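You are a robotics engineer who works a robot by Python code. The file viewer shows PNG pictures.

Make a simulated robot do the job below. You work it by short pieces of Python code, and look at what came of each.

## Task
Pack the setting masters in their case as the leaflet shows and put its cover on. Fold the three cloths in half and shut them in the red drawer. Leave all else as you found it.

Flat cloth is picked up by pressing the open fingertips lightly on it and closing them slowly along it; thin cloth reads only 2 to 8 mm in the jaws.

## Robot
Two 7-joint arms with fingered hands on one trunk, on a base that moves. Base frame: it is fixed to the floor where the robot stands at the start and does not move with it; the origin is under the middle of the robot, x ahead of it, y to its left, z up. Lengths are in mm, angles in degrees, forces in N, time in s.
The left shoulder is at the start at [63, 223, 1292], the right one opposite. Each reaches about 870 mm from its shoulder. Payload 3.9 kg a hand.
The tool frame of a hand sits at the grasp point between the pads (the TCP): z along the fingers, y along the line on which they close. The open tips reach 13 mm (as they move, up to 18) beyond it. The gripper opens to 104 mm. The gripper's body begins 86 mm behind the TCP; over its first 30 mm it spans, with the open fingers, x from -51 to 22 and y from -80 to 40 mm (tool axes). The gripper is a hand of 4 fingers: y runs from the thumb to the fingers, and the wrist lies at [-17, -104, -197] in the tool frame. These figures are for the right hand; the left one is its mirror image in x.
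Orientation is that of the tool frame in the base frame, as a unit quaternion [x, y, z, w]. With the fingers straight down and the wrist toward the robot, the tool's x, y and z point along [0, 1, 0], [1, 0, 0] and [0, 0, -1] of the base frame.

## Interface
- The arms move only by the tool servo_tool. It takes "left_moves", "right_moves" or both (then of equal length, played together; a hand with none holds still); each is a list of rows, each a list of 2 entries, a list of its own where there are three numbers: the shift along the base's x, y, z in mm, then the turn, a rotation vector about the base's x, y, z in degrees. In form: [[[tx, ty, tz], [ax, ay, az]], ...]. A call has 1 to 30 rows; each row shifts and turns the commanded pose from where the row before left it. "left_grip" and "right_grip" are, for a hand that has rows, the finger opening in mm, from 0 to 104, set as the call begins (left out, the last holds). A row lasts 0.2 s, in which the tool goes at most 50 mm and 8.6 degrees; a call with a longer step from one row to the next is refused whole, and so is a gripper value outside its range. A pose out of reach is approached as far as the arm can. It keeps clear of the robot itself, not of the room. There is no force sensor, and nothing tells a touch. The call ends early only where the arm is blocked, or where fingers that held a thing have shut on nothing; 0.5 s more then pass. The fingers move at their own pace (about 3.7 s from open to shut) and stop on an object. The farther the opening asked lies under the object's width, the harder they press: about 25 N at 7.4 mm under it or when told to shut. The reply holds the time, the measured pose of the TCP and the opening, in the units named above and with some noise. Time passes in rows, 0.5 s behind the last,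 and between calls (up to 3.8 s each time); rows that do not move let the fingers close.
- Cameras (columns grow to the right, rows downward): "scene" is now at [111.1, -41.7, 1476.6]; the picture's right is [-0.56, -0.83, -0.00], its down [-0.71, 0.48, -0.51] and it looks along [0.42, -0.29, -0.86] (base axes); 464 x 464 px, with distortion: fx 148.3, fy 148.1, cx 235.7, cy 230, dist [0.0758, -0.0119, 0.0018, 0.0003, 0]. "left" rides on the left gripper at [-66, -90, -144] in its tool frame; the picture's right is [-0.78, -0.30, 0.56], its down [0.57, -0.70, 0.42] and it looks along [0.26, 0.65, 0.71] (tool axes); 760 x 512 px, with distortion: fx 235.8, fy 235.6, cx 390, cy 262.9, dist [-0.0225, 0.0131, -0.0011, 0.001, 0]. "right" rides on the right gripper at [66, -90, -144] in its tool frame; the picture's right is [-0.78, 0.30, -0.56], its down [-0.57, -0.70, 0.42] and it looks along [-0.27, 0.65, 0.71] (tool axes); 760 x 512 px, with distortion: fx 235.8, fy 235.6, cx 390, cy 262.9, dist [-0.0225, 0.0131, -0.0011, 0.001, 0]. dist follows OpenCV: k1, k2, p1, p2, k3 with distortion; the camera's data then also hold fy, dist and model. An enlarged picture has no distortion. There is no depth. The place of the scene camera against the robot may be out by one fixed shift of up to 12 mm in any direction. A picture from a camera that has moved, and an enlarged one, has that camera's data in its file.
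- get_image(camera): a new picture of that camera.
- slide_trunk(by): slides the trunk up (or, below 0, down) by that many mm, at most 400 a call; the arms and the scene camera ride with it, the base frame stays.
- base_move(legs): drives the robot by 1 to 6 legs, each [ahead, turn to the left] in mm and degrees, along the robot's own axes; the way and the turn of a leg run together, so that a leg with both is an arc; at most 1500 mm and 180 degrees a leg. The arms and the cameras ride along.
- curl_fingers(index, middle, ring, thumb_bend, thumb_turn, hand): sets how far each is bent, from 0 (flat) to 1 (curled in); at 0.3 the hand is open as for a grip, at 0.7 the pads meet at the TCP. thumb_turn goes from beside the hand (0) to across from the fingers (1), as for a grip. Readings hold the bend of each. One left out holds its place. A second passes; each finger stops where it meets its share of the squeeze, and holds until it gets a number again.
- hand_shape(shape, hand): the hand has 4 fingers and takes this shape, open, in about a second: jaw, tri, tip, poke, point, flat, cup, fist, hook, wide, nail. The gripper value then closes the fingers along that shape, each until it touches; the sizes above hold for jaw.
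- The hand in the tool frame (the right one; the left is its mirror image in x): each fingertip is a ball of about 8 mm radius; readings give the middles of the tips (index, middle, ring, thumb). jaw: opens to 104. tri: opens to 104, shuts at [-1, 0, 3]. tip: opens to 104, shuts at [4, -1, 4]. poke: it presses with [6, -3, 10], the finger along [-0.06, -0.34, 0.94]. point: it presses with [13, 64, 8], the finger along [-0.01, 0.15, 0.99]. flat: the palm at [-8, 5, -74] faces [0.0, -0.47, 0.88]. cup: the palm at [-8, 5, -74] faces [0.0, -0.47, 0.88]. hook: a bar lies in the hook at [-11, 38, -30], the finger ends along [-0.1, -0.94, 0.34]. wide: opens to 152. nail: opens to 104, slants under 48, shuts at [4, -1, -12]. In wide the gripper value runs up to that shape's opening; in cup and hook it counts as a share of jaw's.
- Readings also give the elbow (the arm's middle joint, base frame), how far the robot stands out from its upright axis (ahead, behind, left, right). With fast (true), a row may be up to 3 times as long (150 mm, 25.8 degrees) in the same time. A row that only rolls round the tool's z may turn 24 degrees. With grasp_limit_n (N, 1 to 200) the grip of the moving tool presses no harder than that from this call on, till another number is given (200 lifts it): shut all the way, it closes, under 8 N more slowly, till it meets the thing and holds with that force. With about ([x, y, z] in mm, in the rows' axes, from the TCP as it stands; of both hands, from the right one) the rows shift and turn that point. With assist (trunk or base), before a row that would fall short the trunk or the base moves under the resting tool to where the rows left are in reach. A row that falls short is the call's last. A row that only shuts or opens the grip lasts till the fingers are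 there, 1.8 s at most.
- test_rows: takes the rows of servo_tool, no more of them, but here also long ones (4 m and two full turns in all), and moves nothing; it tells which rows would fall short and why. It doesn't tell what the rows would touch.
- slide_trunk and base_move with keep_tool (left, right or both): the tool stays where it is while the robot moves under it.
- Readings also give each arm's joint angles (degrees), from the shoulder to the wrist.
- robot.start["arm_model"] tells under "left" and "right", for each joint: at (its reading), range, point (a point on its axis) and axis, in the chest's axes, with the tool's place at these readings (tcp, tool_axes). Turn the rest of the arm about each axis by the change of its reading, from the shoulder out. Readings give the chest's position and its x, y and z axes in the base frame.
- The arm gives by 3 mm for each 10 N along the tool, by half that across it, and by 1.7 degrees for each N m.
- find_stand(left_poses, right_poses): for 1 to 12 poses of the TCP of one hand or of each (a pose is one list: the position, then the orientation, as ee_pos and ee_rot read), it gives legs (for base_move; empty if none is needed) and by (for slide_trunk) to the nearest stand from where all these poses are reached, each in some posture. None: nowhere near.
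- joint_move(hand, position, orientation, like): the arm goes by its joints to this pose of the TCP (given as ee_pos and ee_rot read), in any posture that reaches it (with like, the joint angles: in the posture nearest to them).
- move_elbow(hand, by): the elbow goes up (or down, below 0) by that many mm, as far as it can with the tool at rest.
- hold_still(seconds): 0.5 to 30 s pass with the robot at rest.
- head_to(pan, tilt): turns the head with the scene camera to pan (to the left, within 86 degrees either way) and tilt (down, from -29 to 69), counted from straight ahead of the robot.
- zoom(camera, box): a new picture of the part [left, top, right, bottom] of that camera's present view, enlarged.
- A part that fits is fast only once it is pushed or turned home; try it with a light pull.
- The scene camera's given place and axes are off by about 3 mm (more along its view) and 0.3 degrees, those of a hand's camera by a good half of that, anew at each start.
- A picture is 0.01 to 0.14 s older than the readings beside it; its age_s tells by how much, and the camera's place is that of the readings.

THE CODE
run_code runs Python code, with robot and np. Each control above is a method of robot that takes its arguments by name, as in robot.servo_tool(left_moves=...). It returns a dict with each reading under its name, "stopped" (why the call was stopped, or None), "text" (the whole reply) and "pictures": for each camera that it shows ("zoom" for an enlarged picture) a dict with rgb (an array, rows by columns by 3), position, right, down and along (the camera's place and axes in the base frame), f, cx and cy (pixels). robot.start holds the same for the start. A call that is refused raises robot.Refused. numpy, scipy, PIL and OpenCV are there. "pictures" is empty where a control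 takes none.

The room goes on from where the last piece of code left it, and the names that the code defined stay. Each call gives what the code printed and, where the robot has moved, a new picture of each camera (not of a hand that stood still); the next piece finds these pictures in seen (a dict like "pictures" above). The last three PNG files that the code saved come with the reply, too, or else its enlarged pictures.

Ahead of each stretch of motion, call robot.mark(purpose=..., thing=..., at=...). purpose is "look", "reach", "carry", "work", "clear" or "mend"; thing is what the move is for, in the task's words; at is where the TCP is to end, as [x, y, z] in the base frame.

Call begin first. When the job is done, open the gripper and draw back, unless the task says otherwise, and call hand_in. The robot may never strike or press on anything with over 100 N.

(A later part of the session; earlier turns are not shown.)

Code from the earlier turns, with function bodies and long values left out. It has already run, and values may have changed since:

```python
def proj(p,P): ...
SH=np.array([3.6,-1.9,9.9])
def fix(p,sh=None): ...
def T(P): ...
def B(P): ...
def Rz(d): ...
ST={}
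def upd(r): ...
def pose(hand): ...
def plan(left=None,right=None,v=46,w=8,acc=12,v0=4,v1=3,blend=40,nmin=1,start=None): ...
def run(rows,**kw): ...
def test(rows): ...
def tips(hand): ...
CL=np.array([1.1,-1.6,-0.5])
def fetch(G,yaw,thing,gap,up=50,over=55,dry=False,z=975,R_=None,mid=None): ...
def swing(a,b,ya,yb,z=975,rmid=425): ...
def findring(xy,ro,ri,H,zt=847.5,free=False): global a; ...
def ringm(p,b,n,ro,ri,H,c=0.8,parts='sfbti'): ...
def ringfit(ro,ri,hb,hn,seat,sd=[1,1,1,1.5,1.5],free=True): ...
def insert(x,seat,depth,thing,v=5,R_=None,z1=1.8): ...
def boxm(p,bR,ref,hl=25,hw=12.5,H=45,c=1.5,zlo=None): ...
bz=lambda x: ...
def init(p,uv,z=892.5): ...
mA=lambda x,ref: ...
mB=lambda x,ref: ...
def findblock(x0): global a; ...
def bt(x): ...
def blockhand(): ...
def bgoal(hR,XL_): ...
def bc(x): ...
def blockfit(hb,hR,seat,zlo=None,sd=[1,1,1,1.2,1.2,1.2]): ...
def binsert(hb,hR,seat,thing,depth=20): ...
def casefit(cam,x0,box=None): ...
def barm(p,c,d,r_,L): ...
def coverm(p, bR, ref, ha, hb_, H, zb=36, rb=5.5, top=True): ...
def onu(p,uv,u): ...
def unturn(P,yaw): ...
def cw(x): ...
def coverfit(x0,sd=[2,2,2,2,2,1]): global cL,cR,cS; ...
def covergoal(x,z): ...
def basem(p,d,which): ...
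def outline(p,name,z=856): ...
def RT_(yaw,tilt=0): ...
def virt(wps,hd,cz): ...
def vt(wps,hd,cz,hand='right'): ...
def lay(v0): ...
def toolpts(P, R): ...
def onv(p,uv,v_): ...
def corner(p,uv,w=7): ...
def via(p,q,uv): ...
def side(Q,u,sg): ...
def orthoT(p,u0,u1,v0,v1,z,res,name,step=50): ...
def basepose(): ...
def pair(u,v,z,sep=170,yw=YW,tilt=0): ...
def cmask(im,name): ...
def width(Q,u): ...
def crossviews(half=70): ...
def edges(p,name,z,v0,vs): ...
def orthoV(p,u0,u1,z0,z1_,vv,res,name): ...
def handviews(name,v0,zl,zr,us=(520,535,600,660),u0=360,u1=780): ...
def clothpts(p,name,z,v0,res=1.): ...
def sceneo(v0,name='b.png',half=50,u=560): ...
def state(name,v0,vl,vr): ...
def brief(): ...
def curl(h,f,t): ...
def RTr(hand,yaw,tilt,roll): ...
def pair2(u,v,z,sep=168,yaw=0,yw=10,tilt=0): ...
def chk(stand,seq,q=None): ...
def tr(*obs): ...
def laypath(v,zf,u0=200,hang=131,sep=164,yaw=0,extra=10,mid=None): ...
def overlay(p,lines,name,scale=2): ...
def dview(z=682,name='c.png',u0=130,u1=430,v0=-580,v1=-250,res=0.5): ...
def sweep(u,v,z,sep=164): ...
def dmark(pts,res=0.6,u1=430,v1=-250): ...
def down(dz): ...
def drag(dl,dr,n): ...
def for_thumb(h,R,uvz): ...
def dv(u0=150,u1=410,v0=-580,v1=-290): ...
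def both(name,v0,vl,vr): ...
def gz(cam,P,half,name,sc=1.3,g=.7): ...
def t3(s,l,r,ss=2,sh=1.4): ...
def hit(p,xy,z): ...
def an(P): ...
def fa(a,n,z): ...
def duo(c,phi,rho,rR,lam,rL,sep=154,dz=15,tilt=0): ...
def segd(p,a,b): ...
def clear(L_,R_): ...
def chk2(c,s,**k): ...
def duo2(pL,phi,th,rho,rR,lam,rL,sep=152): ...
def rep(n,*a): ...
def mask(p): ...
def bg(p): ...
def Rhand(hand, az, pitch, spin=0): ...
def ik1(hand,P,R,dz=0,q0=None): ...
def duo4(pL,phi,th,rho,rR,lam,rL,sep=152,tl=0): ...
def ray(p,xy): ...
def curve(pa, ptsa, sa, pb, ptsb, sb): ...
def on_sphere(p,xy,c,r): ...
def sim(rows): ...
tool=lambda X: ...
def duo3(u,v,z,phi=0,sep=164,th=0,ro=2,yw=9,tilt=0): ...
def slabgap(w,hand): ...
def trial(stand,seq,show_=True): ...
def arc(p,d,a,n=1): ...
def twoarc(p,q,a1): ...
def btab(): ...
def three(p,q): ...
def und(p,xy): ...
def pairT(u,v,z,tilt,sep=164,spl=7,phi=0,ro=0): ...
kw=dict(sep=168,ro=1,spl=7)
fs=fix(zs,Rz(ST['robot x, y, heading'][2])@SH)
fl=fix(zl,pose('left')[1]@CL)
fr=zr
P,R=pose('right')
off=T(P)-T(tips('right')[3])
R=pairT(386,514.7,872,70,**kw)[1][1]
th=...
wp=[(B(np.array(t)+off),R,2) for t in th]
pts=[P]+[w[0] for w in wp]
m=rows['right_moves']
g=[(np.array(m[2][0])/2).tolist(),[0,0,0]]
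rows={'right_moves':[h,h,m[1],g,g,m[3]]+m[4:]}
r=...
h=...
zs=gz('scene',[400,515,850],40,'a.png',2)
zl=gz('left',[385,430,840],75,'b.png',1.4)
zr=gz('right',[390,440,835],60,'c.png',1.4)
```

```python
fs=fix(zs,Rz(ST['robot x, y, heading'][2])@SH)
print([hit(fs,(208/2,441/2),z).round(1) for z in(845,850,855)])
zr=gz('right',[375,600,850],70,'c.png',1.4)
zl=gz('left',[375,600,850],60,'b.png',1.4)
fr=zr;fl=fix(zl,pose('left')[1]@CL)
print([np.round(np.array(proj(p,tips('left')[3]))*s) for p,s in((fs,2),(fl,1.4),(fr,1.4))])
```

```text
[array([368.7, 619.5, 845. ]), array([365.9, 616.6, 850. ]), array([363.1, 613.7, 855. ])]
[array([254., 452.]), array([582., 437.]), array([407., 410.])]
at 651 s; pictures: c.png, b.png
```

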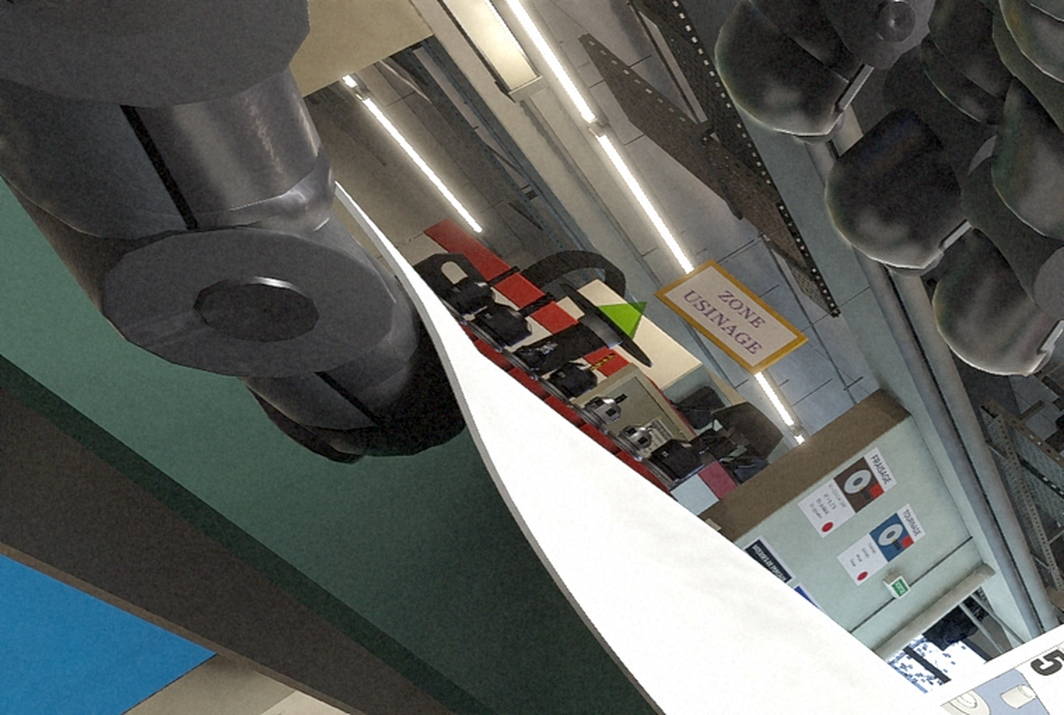

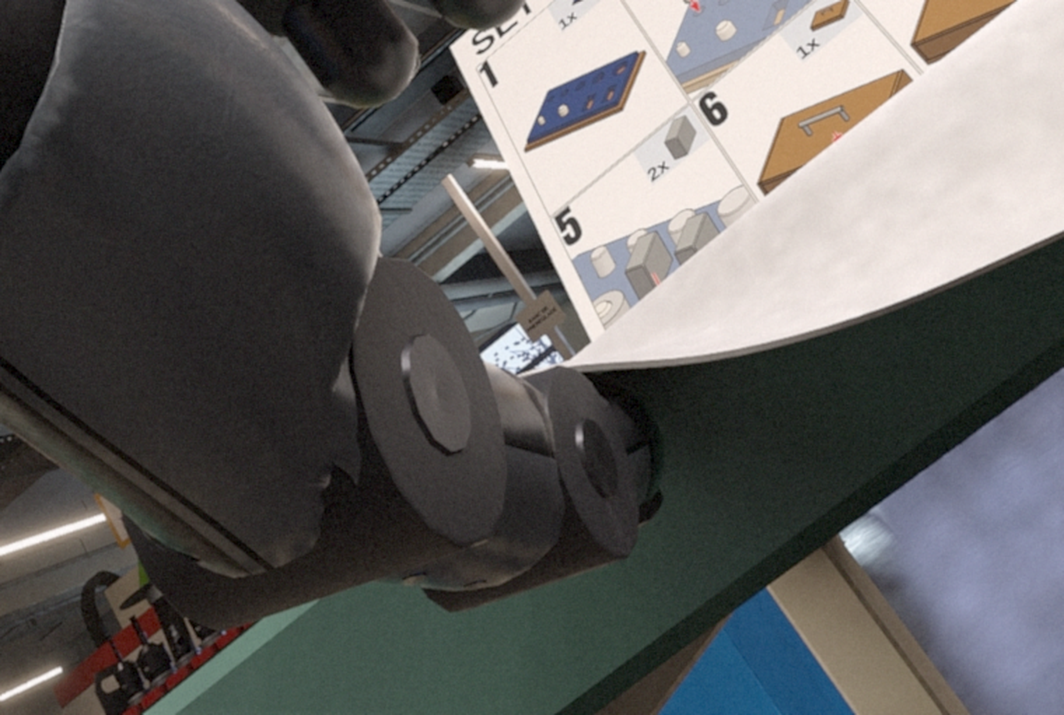

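```python
robot.mark(purpose='reach',thing='white cloth',at=pose('right')[0].round().tolist())
Z0=[[0,0,0],[0,0,0]]
r=upd(robot.servo_tool(left_moves=[Z0],right_moves=[Z0],left_grip=0,right_grip=0,grasp_limit_n=15));print(r.get('stopped'))
for h in('left','right'):
    print(h,T(pose(h)[0]).round(1),T(tips(h)).round(),ST[h+'_joint angles'],ST[h+'_finger_gap'],ST[h+'_fingertips'])
zs=gz('scene',[400,515,860],40,'a.png',2)
zl=gz('left',[385,430,870],75,'b.png',1.4)
zr=gz('right',[385,600,870],75,'c.png',1.4)
```

```text
None
left [386.1 599.  871.7] [[390. 592. 871.]
 [391. 610. 871.]
 [388. 627. 875.]
 [386. 601. 860.]] [15.2, 19.3, -45.3, 75.3, 9.1, 34.3, 9.4] 0.0 [[-7.2, 1.8, 3.7], [10.6, -0.3, 4.2], [28.6, 0.2, -0.3], [1.0, -11.4, 4.2]]
right [386.2 431.3 872.4] [[389. 438. 871.]
 [392. 421. 875.]
 [389. 403. 875.]
 [388. 429. 864.]] [5.8, 21.0, -58.5, 83.0, -87.2, -99.6, 103.3] 0.0 [[6.6, 0.3, 3.6], [-11.1, 3.3, 3.9], [-28.4, 0.3, 1.1], [-1.3, -6.9, 4.7]]
at 661 s; pictures: scene, right, left, a.png, b.png, c.png
```

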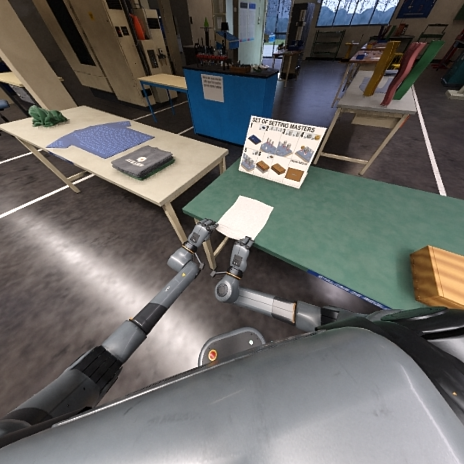

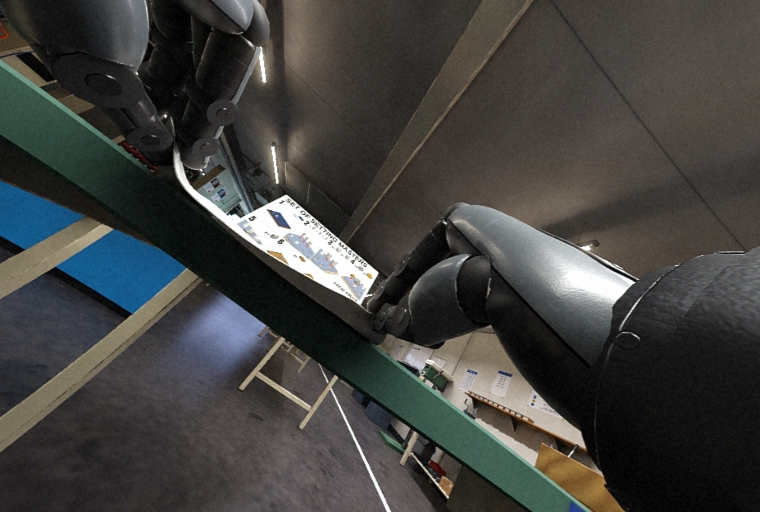

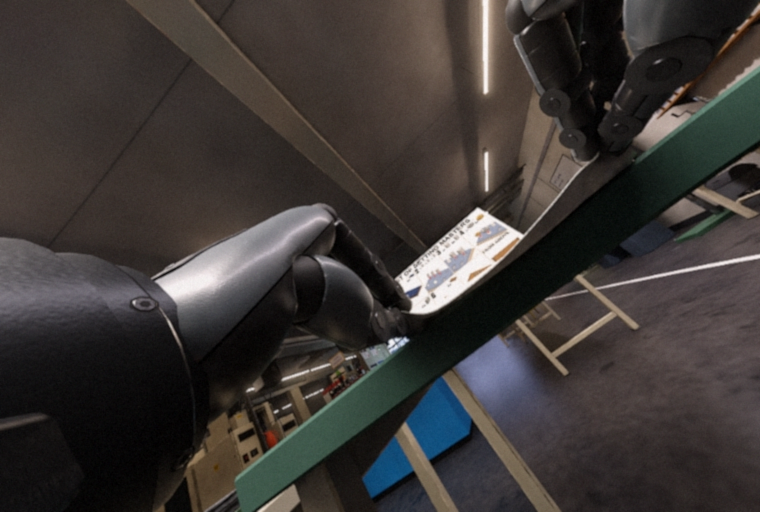

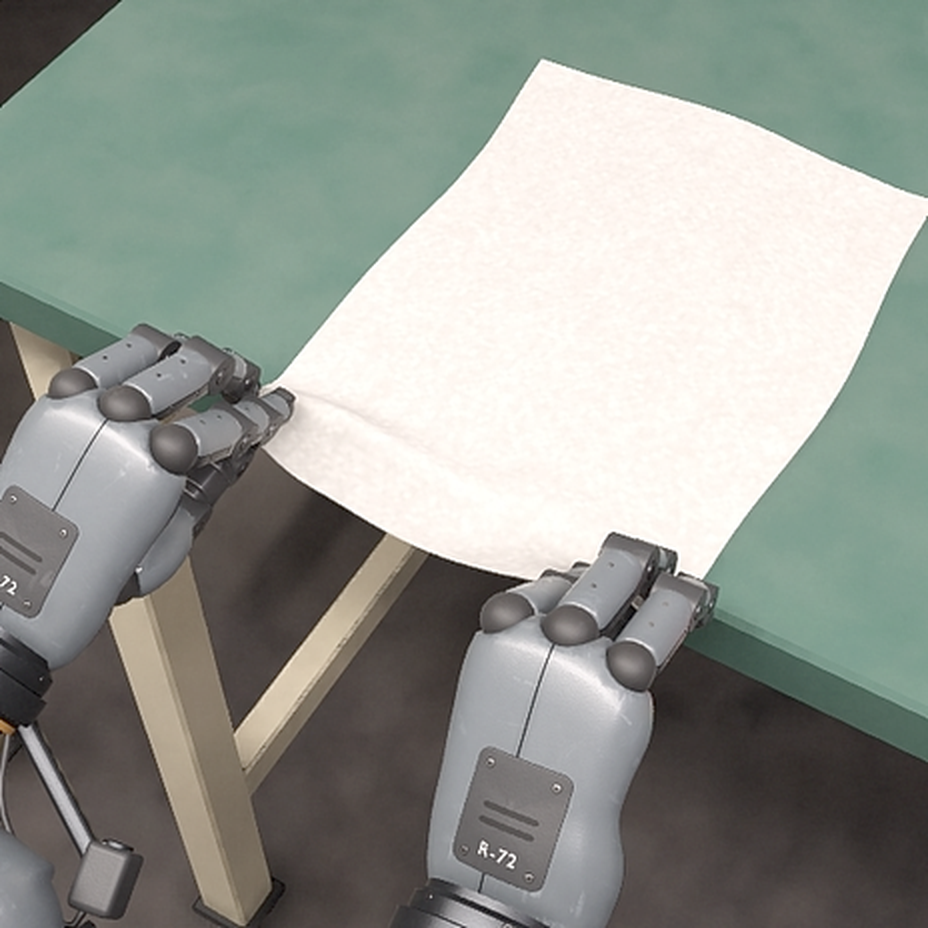

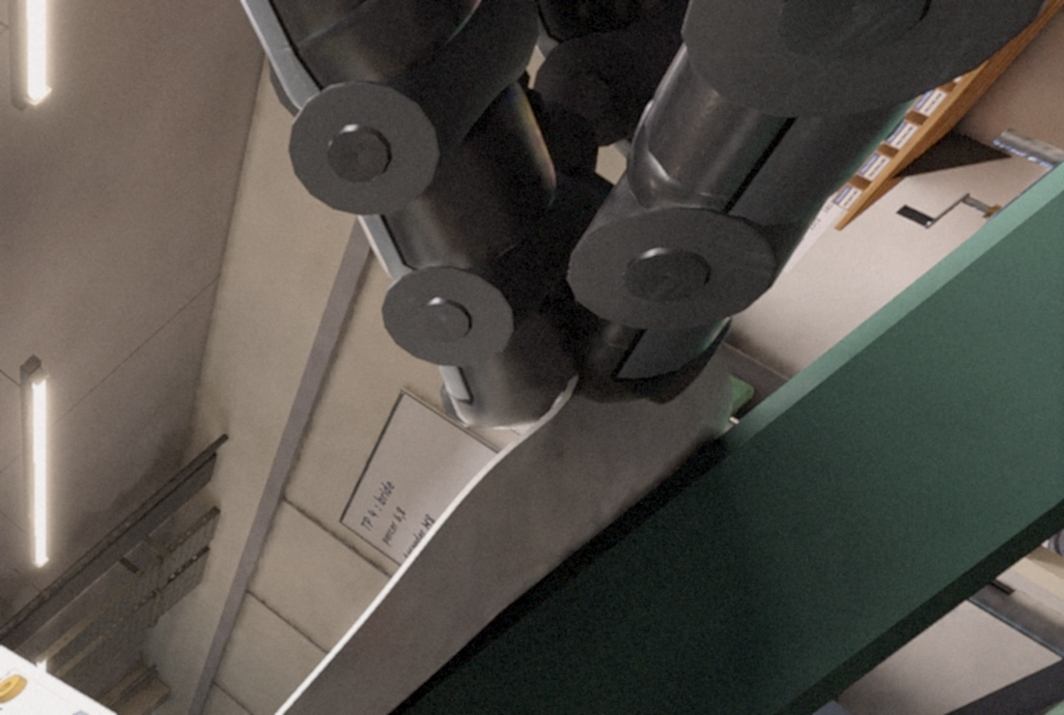

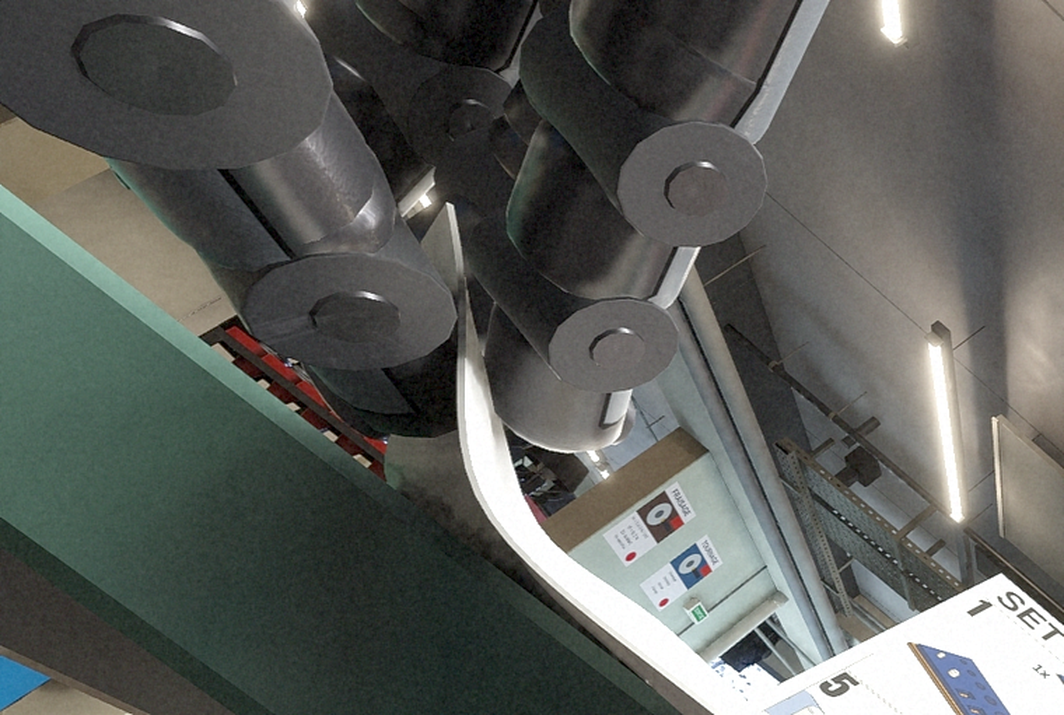

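```python
zs=gz('scene',[385,430,868],14,'a.png',2)
zl=gz('left',[385,428,868],35,'b.png',1.4,.45)
zr=gz('right',[385,430,868],35,'c.png',1.4,.45)
fs=fix(zs,Rz(ST['robot x, y, heading'][2])@SH);fl=fix(zl,pose('left')[1]@CL);fr=zr
for p,s in((fs,2),(fl,1.4),(fr,1.4)): print([np.round(np.array(proj(p,t))*s).tolist() for t in tips('right')])
```

```text
[[424.0, 480.0], [548.0, 502.0], [658.0, 572.0], [475.0, 538.0]]
[[326.0, 476.0], [483.0, 267.0], [748.0, 32.0], [539.0, 423.0]]
[[456.0, 263.0], [647.0, 352.0], [827.0, 489.0], [501.0, 403.0]]
at 671 s; pictures: a.png, b.png, c.png
```

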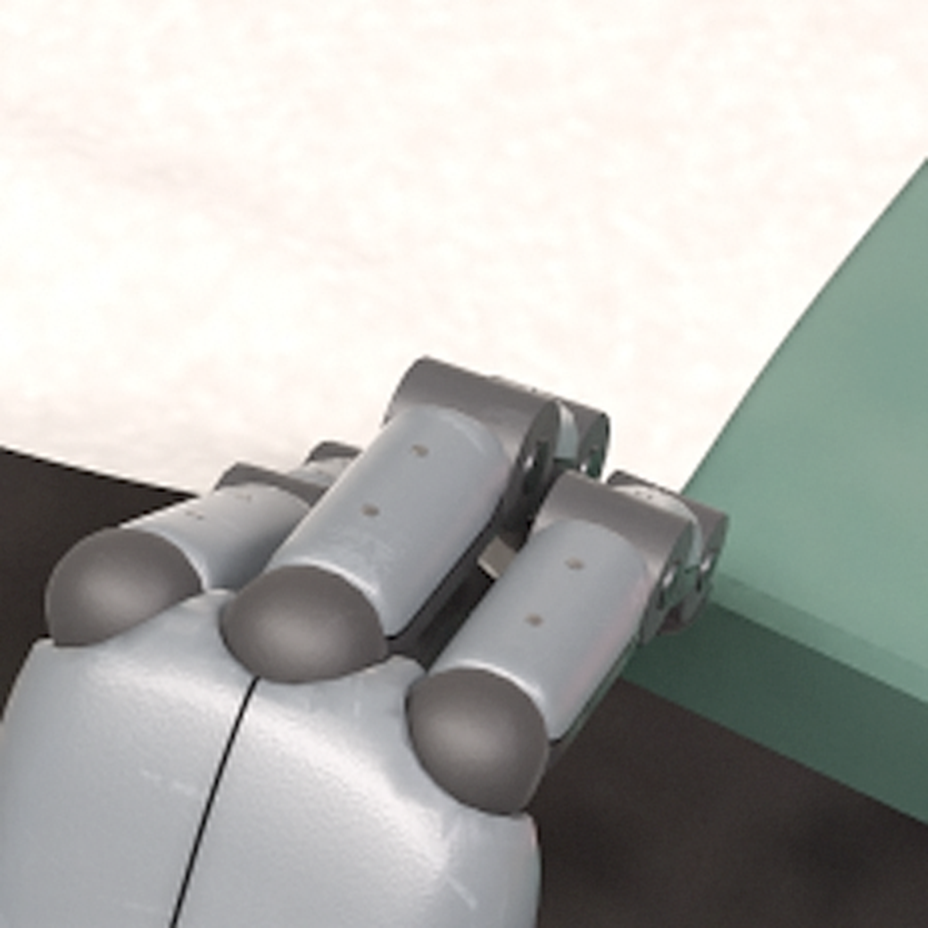

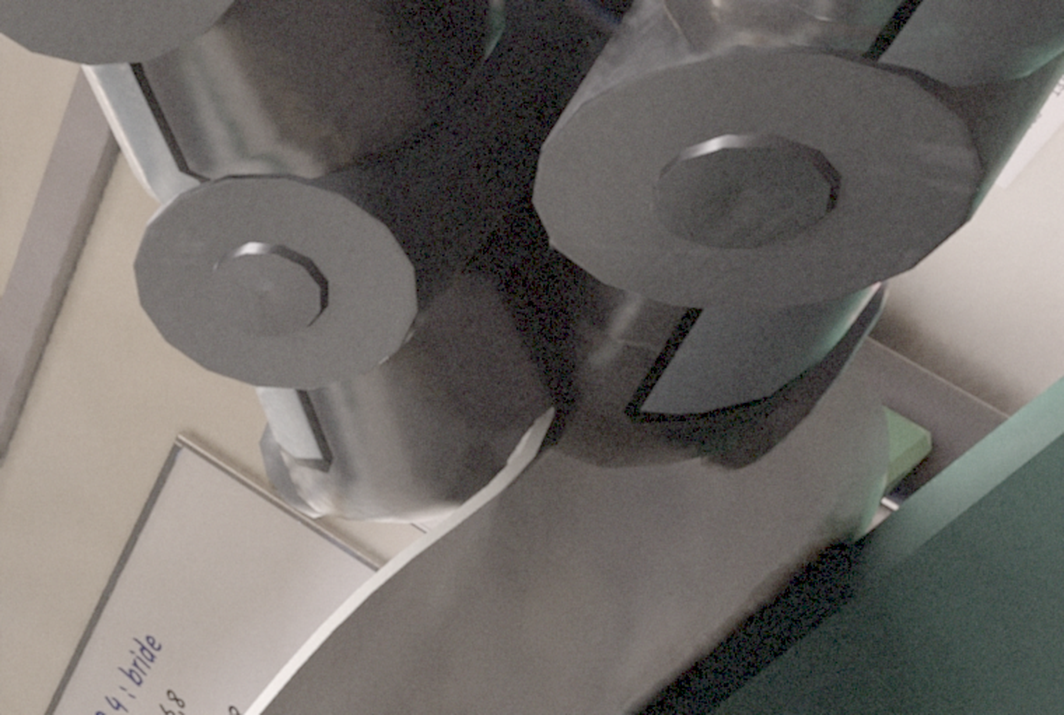

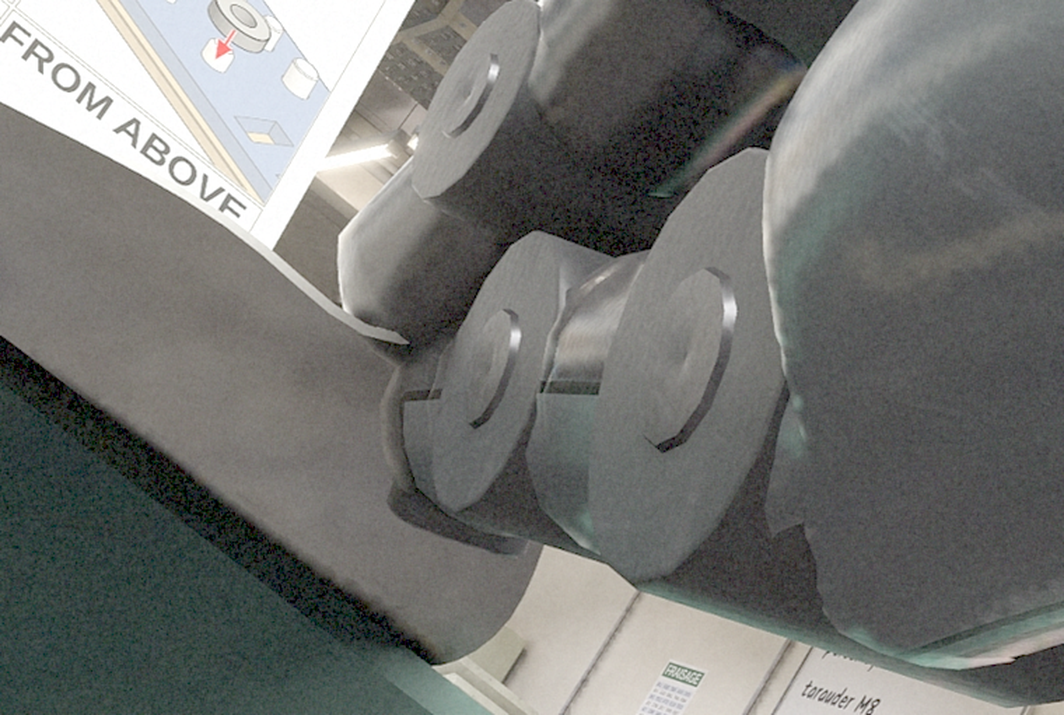

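```python
print(hit(fs,(485/2,570/2),868),t3(None,(553,412),(408,342)))
P,R=pose('right')
def rr(ds): return [[B(np.array([a,0,b],float)).tolist(),[0,0,0]] for a,b in ds]
robot.mark(purpose='mend',thing='white cloth',at=B([389,431,862]).round().tolist())
r=upd(robot.servo_tool(right_moves=rr([(-7,-5),(-8,-7)])));print(r.get('stopped'),T(pose('right')[0]).round(1))
r=upd(robot.servo_tool(right_moves=rr([(1,1),(3,1),(4,0),(5,0),(5,0)]),right_grip=16));print(r.get('stopped'))
for h in('left','right'):
    print(h,T(pose(h)[0]).round(1),T(tips(h)).round(),ST[h+'_joint angles'],ST[h+'_finger_gap'],ST[h+'_fingertips'])
zs=gz('scene',[385,470,860],25,'a.png',2)
zl=gz('left',[380,428,858],50,'b.png',1.4,.5)
zr=gz('right',[380,430,858],50,'c.png',1.4,.5)
```

```text
[382.3 424.8 868. ] (array([366.7, 443.3, 859.8]), [0.2, 0.2])
None [371.2 431.3 859.6]
None
left [386.1 599.  871.8] [[390. 592. 871.]
 [391. 610. 871.]
 [388. 627. 875.]
 [387. 602. 861.]] [15.2, 19.3, -45.3, 75.3, 9.1, 34.3, 9.4] 0.0 [[-7.2, 1.8, 3.7], [10.6, -0.3, 4.2], [28.6, 0.2, -0.3], [2.0, -10.7, 4.5]]
right [388.9 431.6 861.7] [[398. 441. 874.]
 [399. 423. 876.]
 [396. 403. 880.]
 [386. 429. 844.]] [6.0, 20.4, -58.4, 80.6, -87.1, -99.5, 105.2] 16.5 [[7.8, 15.7, 4.5], [-11.0, 15.9, 4.3], [-30.3, 15.7, -0.1], [-0.2, -17.3, 3.3]]
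at 677 s; pictures: scene, right, a.png, b.png, c.png
```

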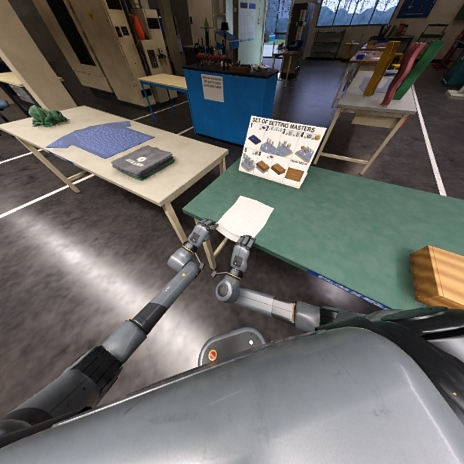

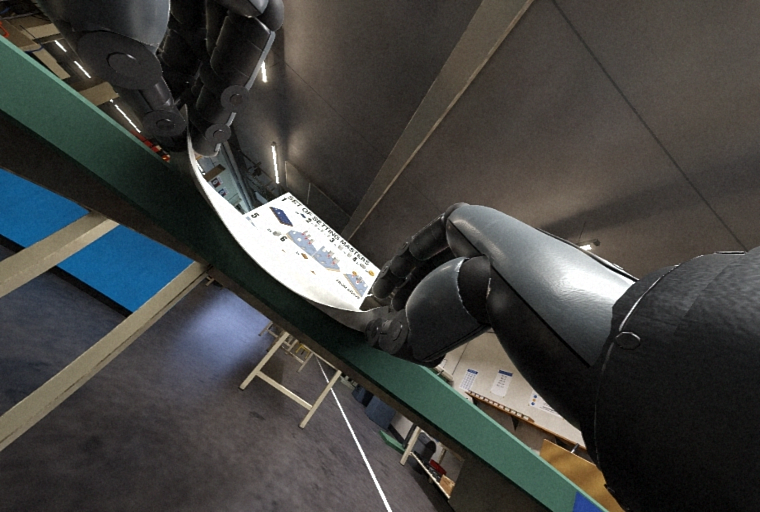

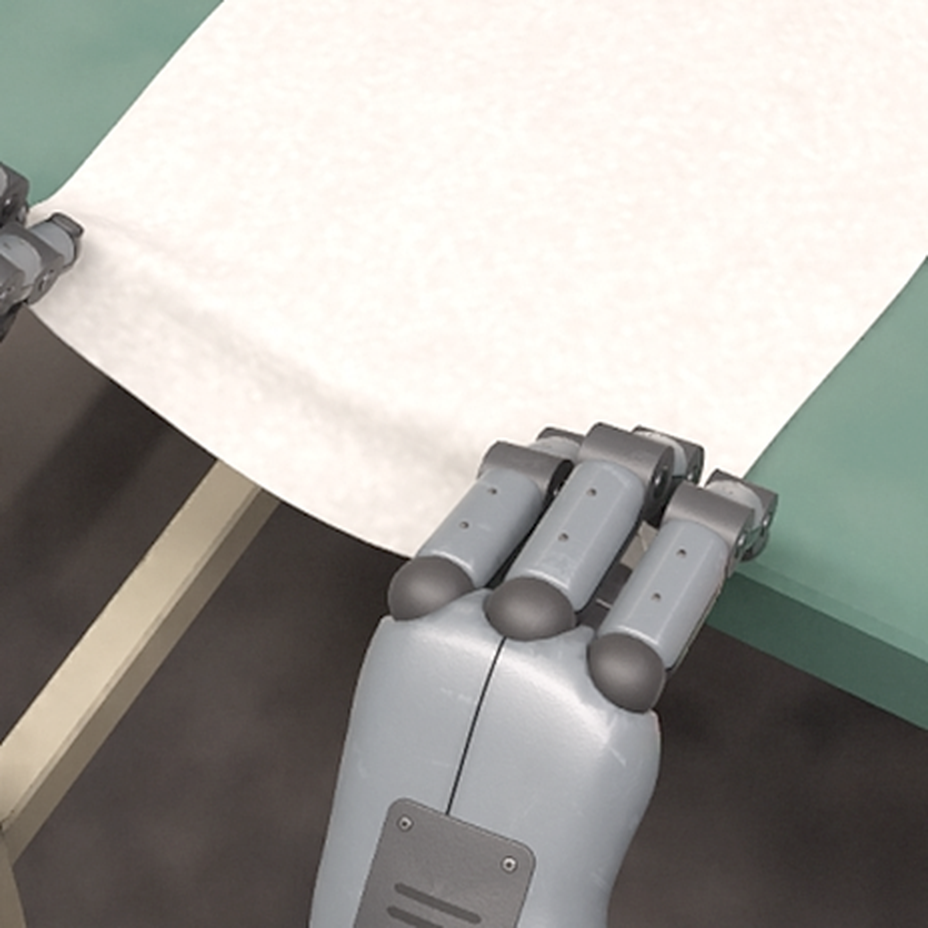

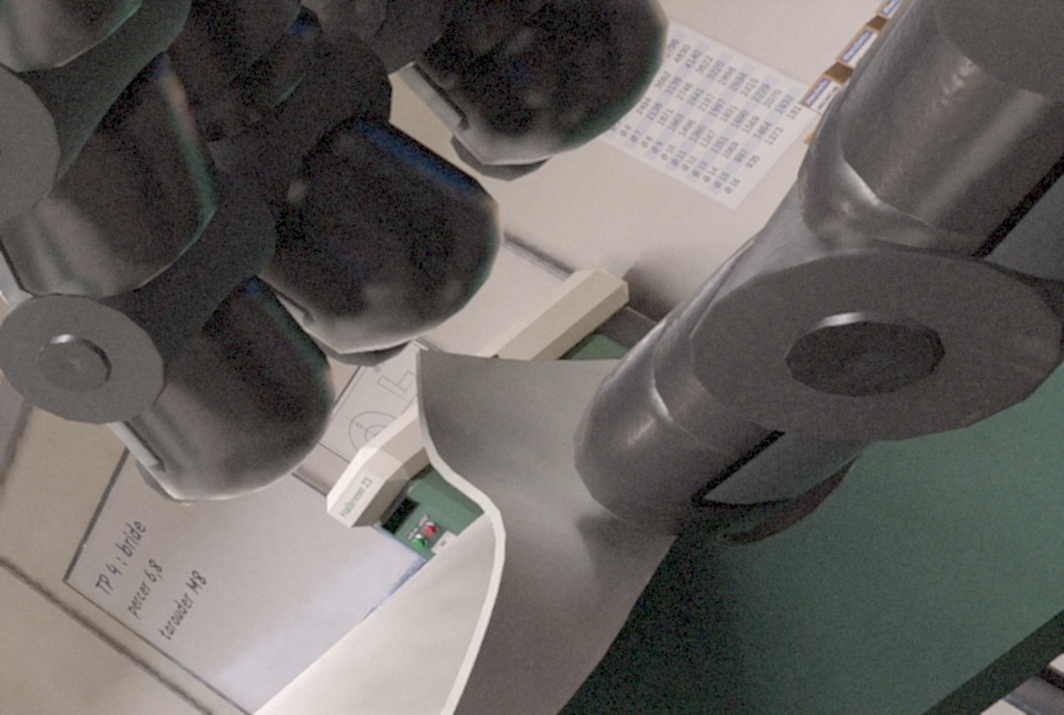

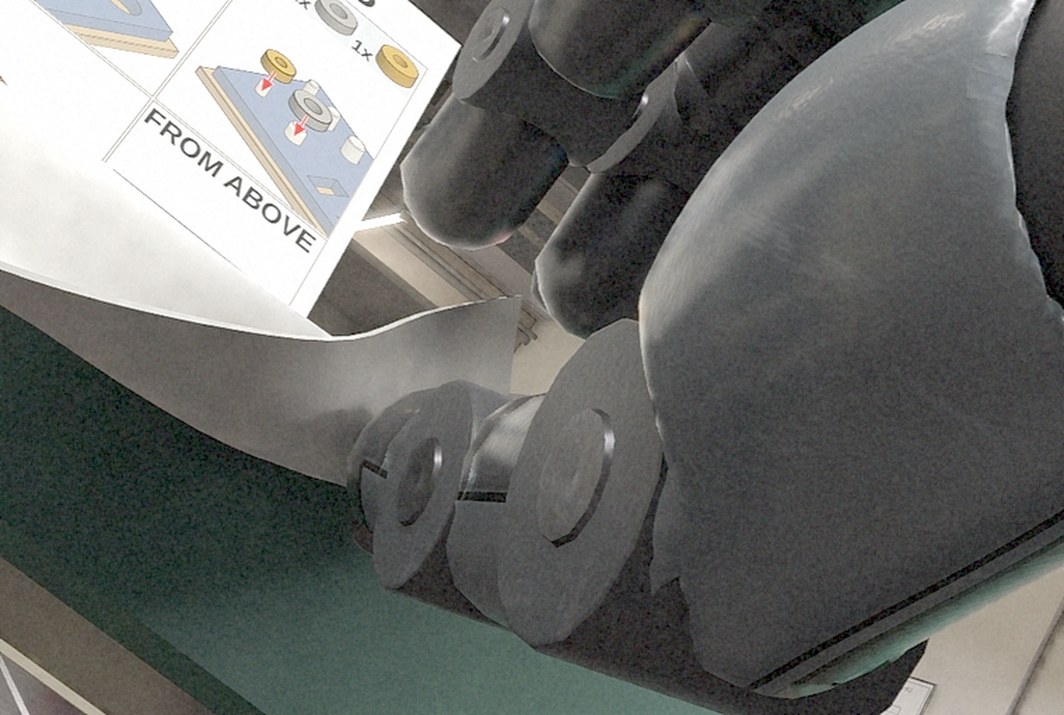

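```python
fs=fix(zs,Rz(ST['robot x, y, heading'][2])@SH);fl=fix(zl,pose('left')[1]@CL);fr=zr
for p,s in((fs,2),(fl,1.4),(fr,1.4)): print([np.round(np.array(proj(p,t))*s).tolist() for t in tips('right')])
print(t3(None,(420,348),(521,296)))
c=curve(fr,[(521,296),(470,303),(400,322),(345,337),(250,333),(150,312),(0,266)],1.4,fs,[(700,590),(650,578),(620,565),(520,570),(410,555),(330,525),(230,468),(130,392),(30,305)],2)
zs=gz('scene',[385,425,860],12,'a.png',2,.5)
fs=fix(zs,Rz(ST['robot x, y, heading'][2])@SH)
print([np.round(np.array(proj(fs,t))*2).tolist() for t in tips('right')])
```

```text
[[596.0, 472.0], [667.0, 496.0], [735.0, 531.0], [610.0, 595.0]]
[[171.0, 469.0], [314.0, 325.0], [474.0, 136.0], [634.0, 490.0]]
[[477.0, 180.0], [606.0, 266.0], [754.0, 343.0], [442.0, 473.0]]
(array([376.6, 435.6, 862.2]), [1.0, 1.0])
(521, 296) [378.9 435.1 861.8] 0.1
(470, 303) [379.3 439.  858.1] 0.1
(400, 322) [380.7 443.3 852.6] 0.0
(345, 337) [381.8 446.6 848.3] 0.0
(250, 333) [381.5 454.3 842.9] 0.1
(150, 312) [380.7 463.4 838.7] 0.1
(0, 266) [379.  476.8 833.7] 0.1
[[398.0, 340.0], [530.0, 384.0], [657.0, 450.0], [423.0, 568.0]]
at 677 s; pictures: a.png
```

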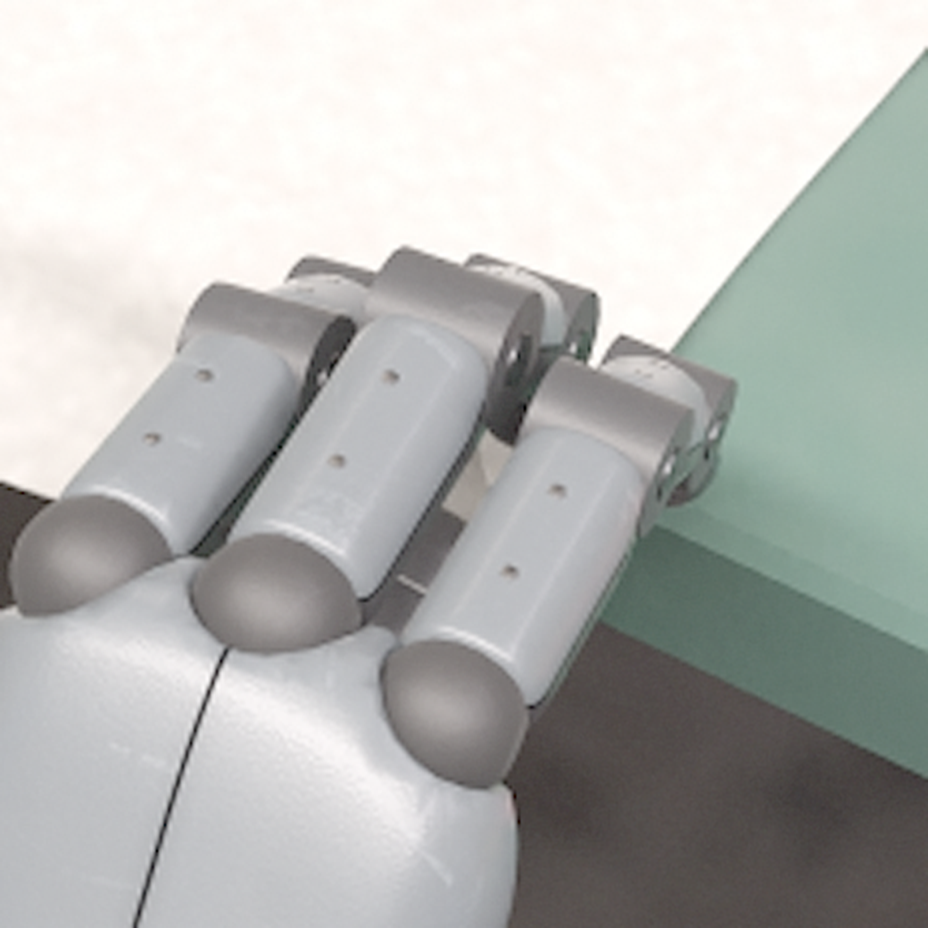

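```python
for name,l,r_ in(('corner',(420,348),(521,296)),('kink',(495,510),(345,337)),('side',(625,360),(511,392))):
    for o in((60,-55),(75,-62)):
        X,e=t3(None,(l[0]-o[0],l[1]-o[1]),r_);print(name,X,e,np.round(np.array(proj(fs,B(X)))*2))
o,d=ray(fr,(521/1.4,296/1.4))
for u in(378,384,390,396,402):
    X=o+d*(u-o[0])/d[0];print(X.round(1),np.round(np.array(proj(fs,B(X)))*2))
zl=gz('left',[385,470,850],130,'b.png',1.4,.6)
zs=gz('scene',[470,515,850],45,'a.png',2)
```

```text
corner [392.2 431.1 865.6] [0.4, 0.4] [443. 441.]
corner [395.6 430.  866.6] [0.5, 0.5] [463. 421.]
kink [379.2 447.1 848.4] [0.6, 0.6] [282. 533.]
kink [382.1 446.4 848.9] [0.6, 0.6] [298. 517.]
side [382.  429.6 853.2] [1.1, 1.1] [411. 554.]
side [384.9 428.7 853.9] [1.0, 1.0] [428. 538.]
[378.  435.4 861.6] [361. 523.]
[384.  433.6 863.1] [395. 489.]
[390.  431.8 864.7] [430. 454.]
[396.  430.  866.3] [464. 421.]
[402.  428.2 867.8] [498. 387.]
at 677 s; pictures: b.png, a.png
```

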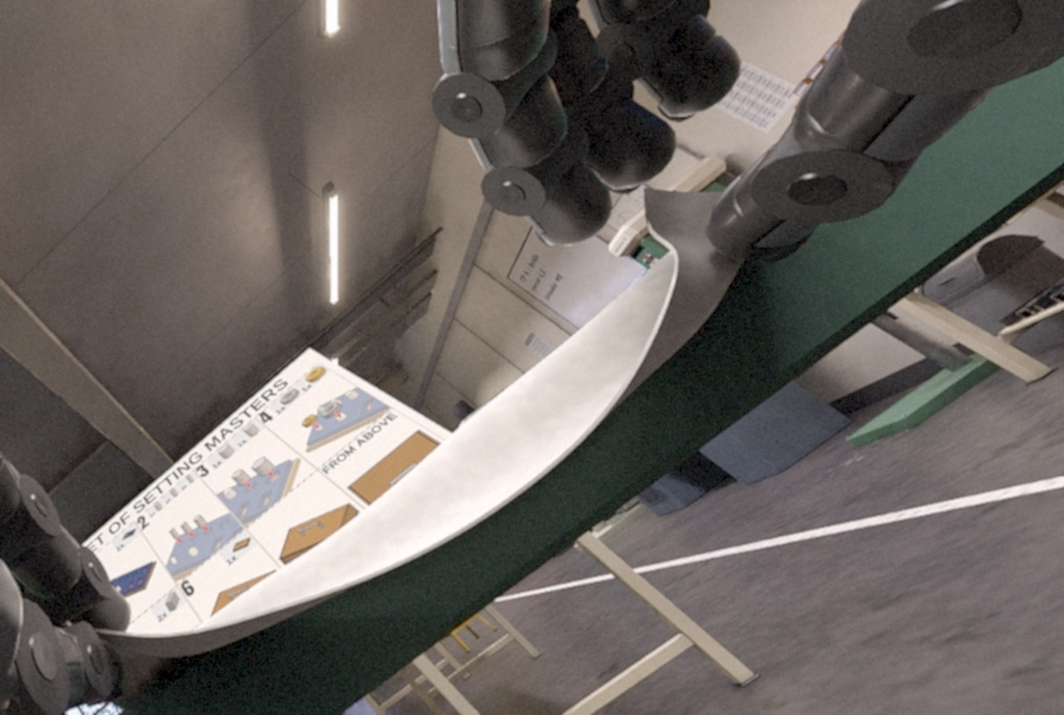

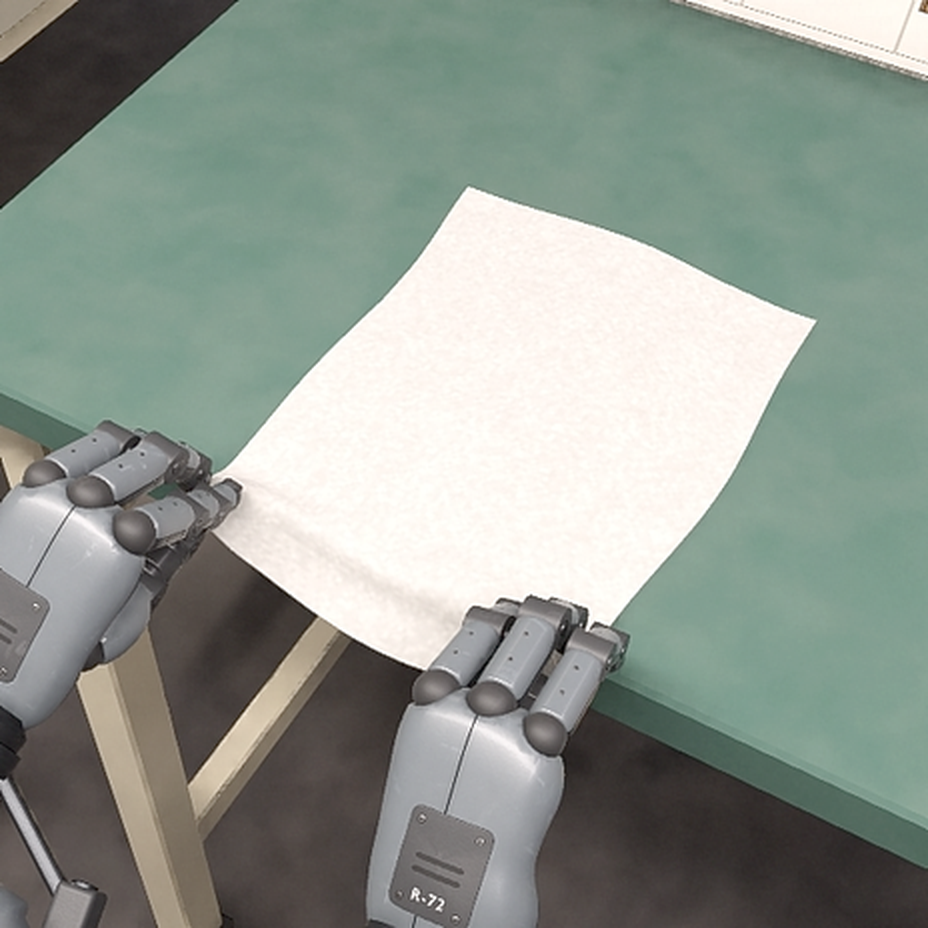

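```python
R=pairT(386,514.7,872,52,**kw)[1][1];tt=np.array(ST['right_fingertips'][3])
P1=B([384.5,438,846])-R@tt;print(T(P1))
robot.mark(purpose='mend',thing='white cloth',at=P1.round().tolist())
rows=plan(right=[(P1,R,0)],v=6,w=5,nmin=4);print(sim(rows))
r=test(rows)
if 'every row' in r['text'] and min(c for d,c in sim(rows))>12:
    r=run(rows);print(r.get('stopped'))
for h in('left','right'):
    print(h,T(pose(h)[0]).round(1),T(tips(h)).round(),ST[h+'_joint angles'],ST[h+'_finger_gap'])
zs=gz('scene',[385,425,860],12,'a.png',2,.5)
zl=gz('left',[380,432,858],50,'b.png',1.4,.5)
zr=gz('right',[385,435,858],50,'c.png',1.4,.5)
fs=fix(zs,Rz(ST['robot x, y, heading'][2])@SH);fl=fix(zl,pose('left')[1]@CL);fr=zr
for p,s in((fs,2),(fl,1.4),(fr,1.4)): print([np.round(np.array(proj(p,t))*s).tolist() for t in tips('right')])
```

```text
[392.5 440.2 861.6]
[(166, 28), (163, 28), (161, 31), (159, 36)]
4 rows: every row is in reach
right fingertips at the last pose, as now bent (base frame): [[336.0, 503.0, 871.0], [340.0, 485.0, 873.0], [341.0, 465.0, 877.0], [317.0, 489.0, 847.0]]
None
left [386.  598.9 872. ] [[390. 591. 872.]
 [390. 609. 871.]
 [388. 627. 876.]
 [386. 603. 860.]] [15.2, 19.3, -45.3, 75.3, 9.1, 34.3, 9.4] 0.0
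right [392.  440.1 862.2] [[405. 450. 871.]
 [406. 431. 873.]
 [404. 412. 877.]
 [384. 438. 847.]] [2.8, 19.3, -53.9, 93.1, -74.4, -92.5, 95.9] 16.5
[[363.0, 291.0], [495.0, 333.0], [623.0, 386.0], [361.0, 543.0]]
[[144.0, 548.0], [282.0, 414.0], [420.0, 239.0], [571.0, 499.0]]
[[477.0, 138.0], [606.0, 224.0], [754.0, 301.0], [442.0, 431.0]]
at 681 s; pictures: scene, right, a.png, b.png, c.png
```

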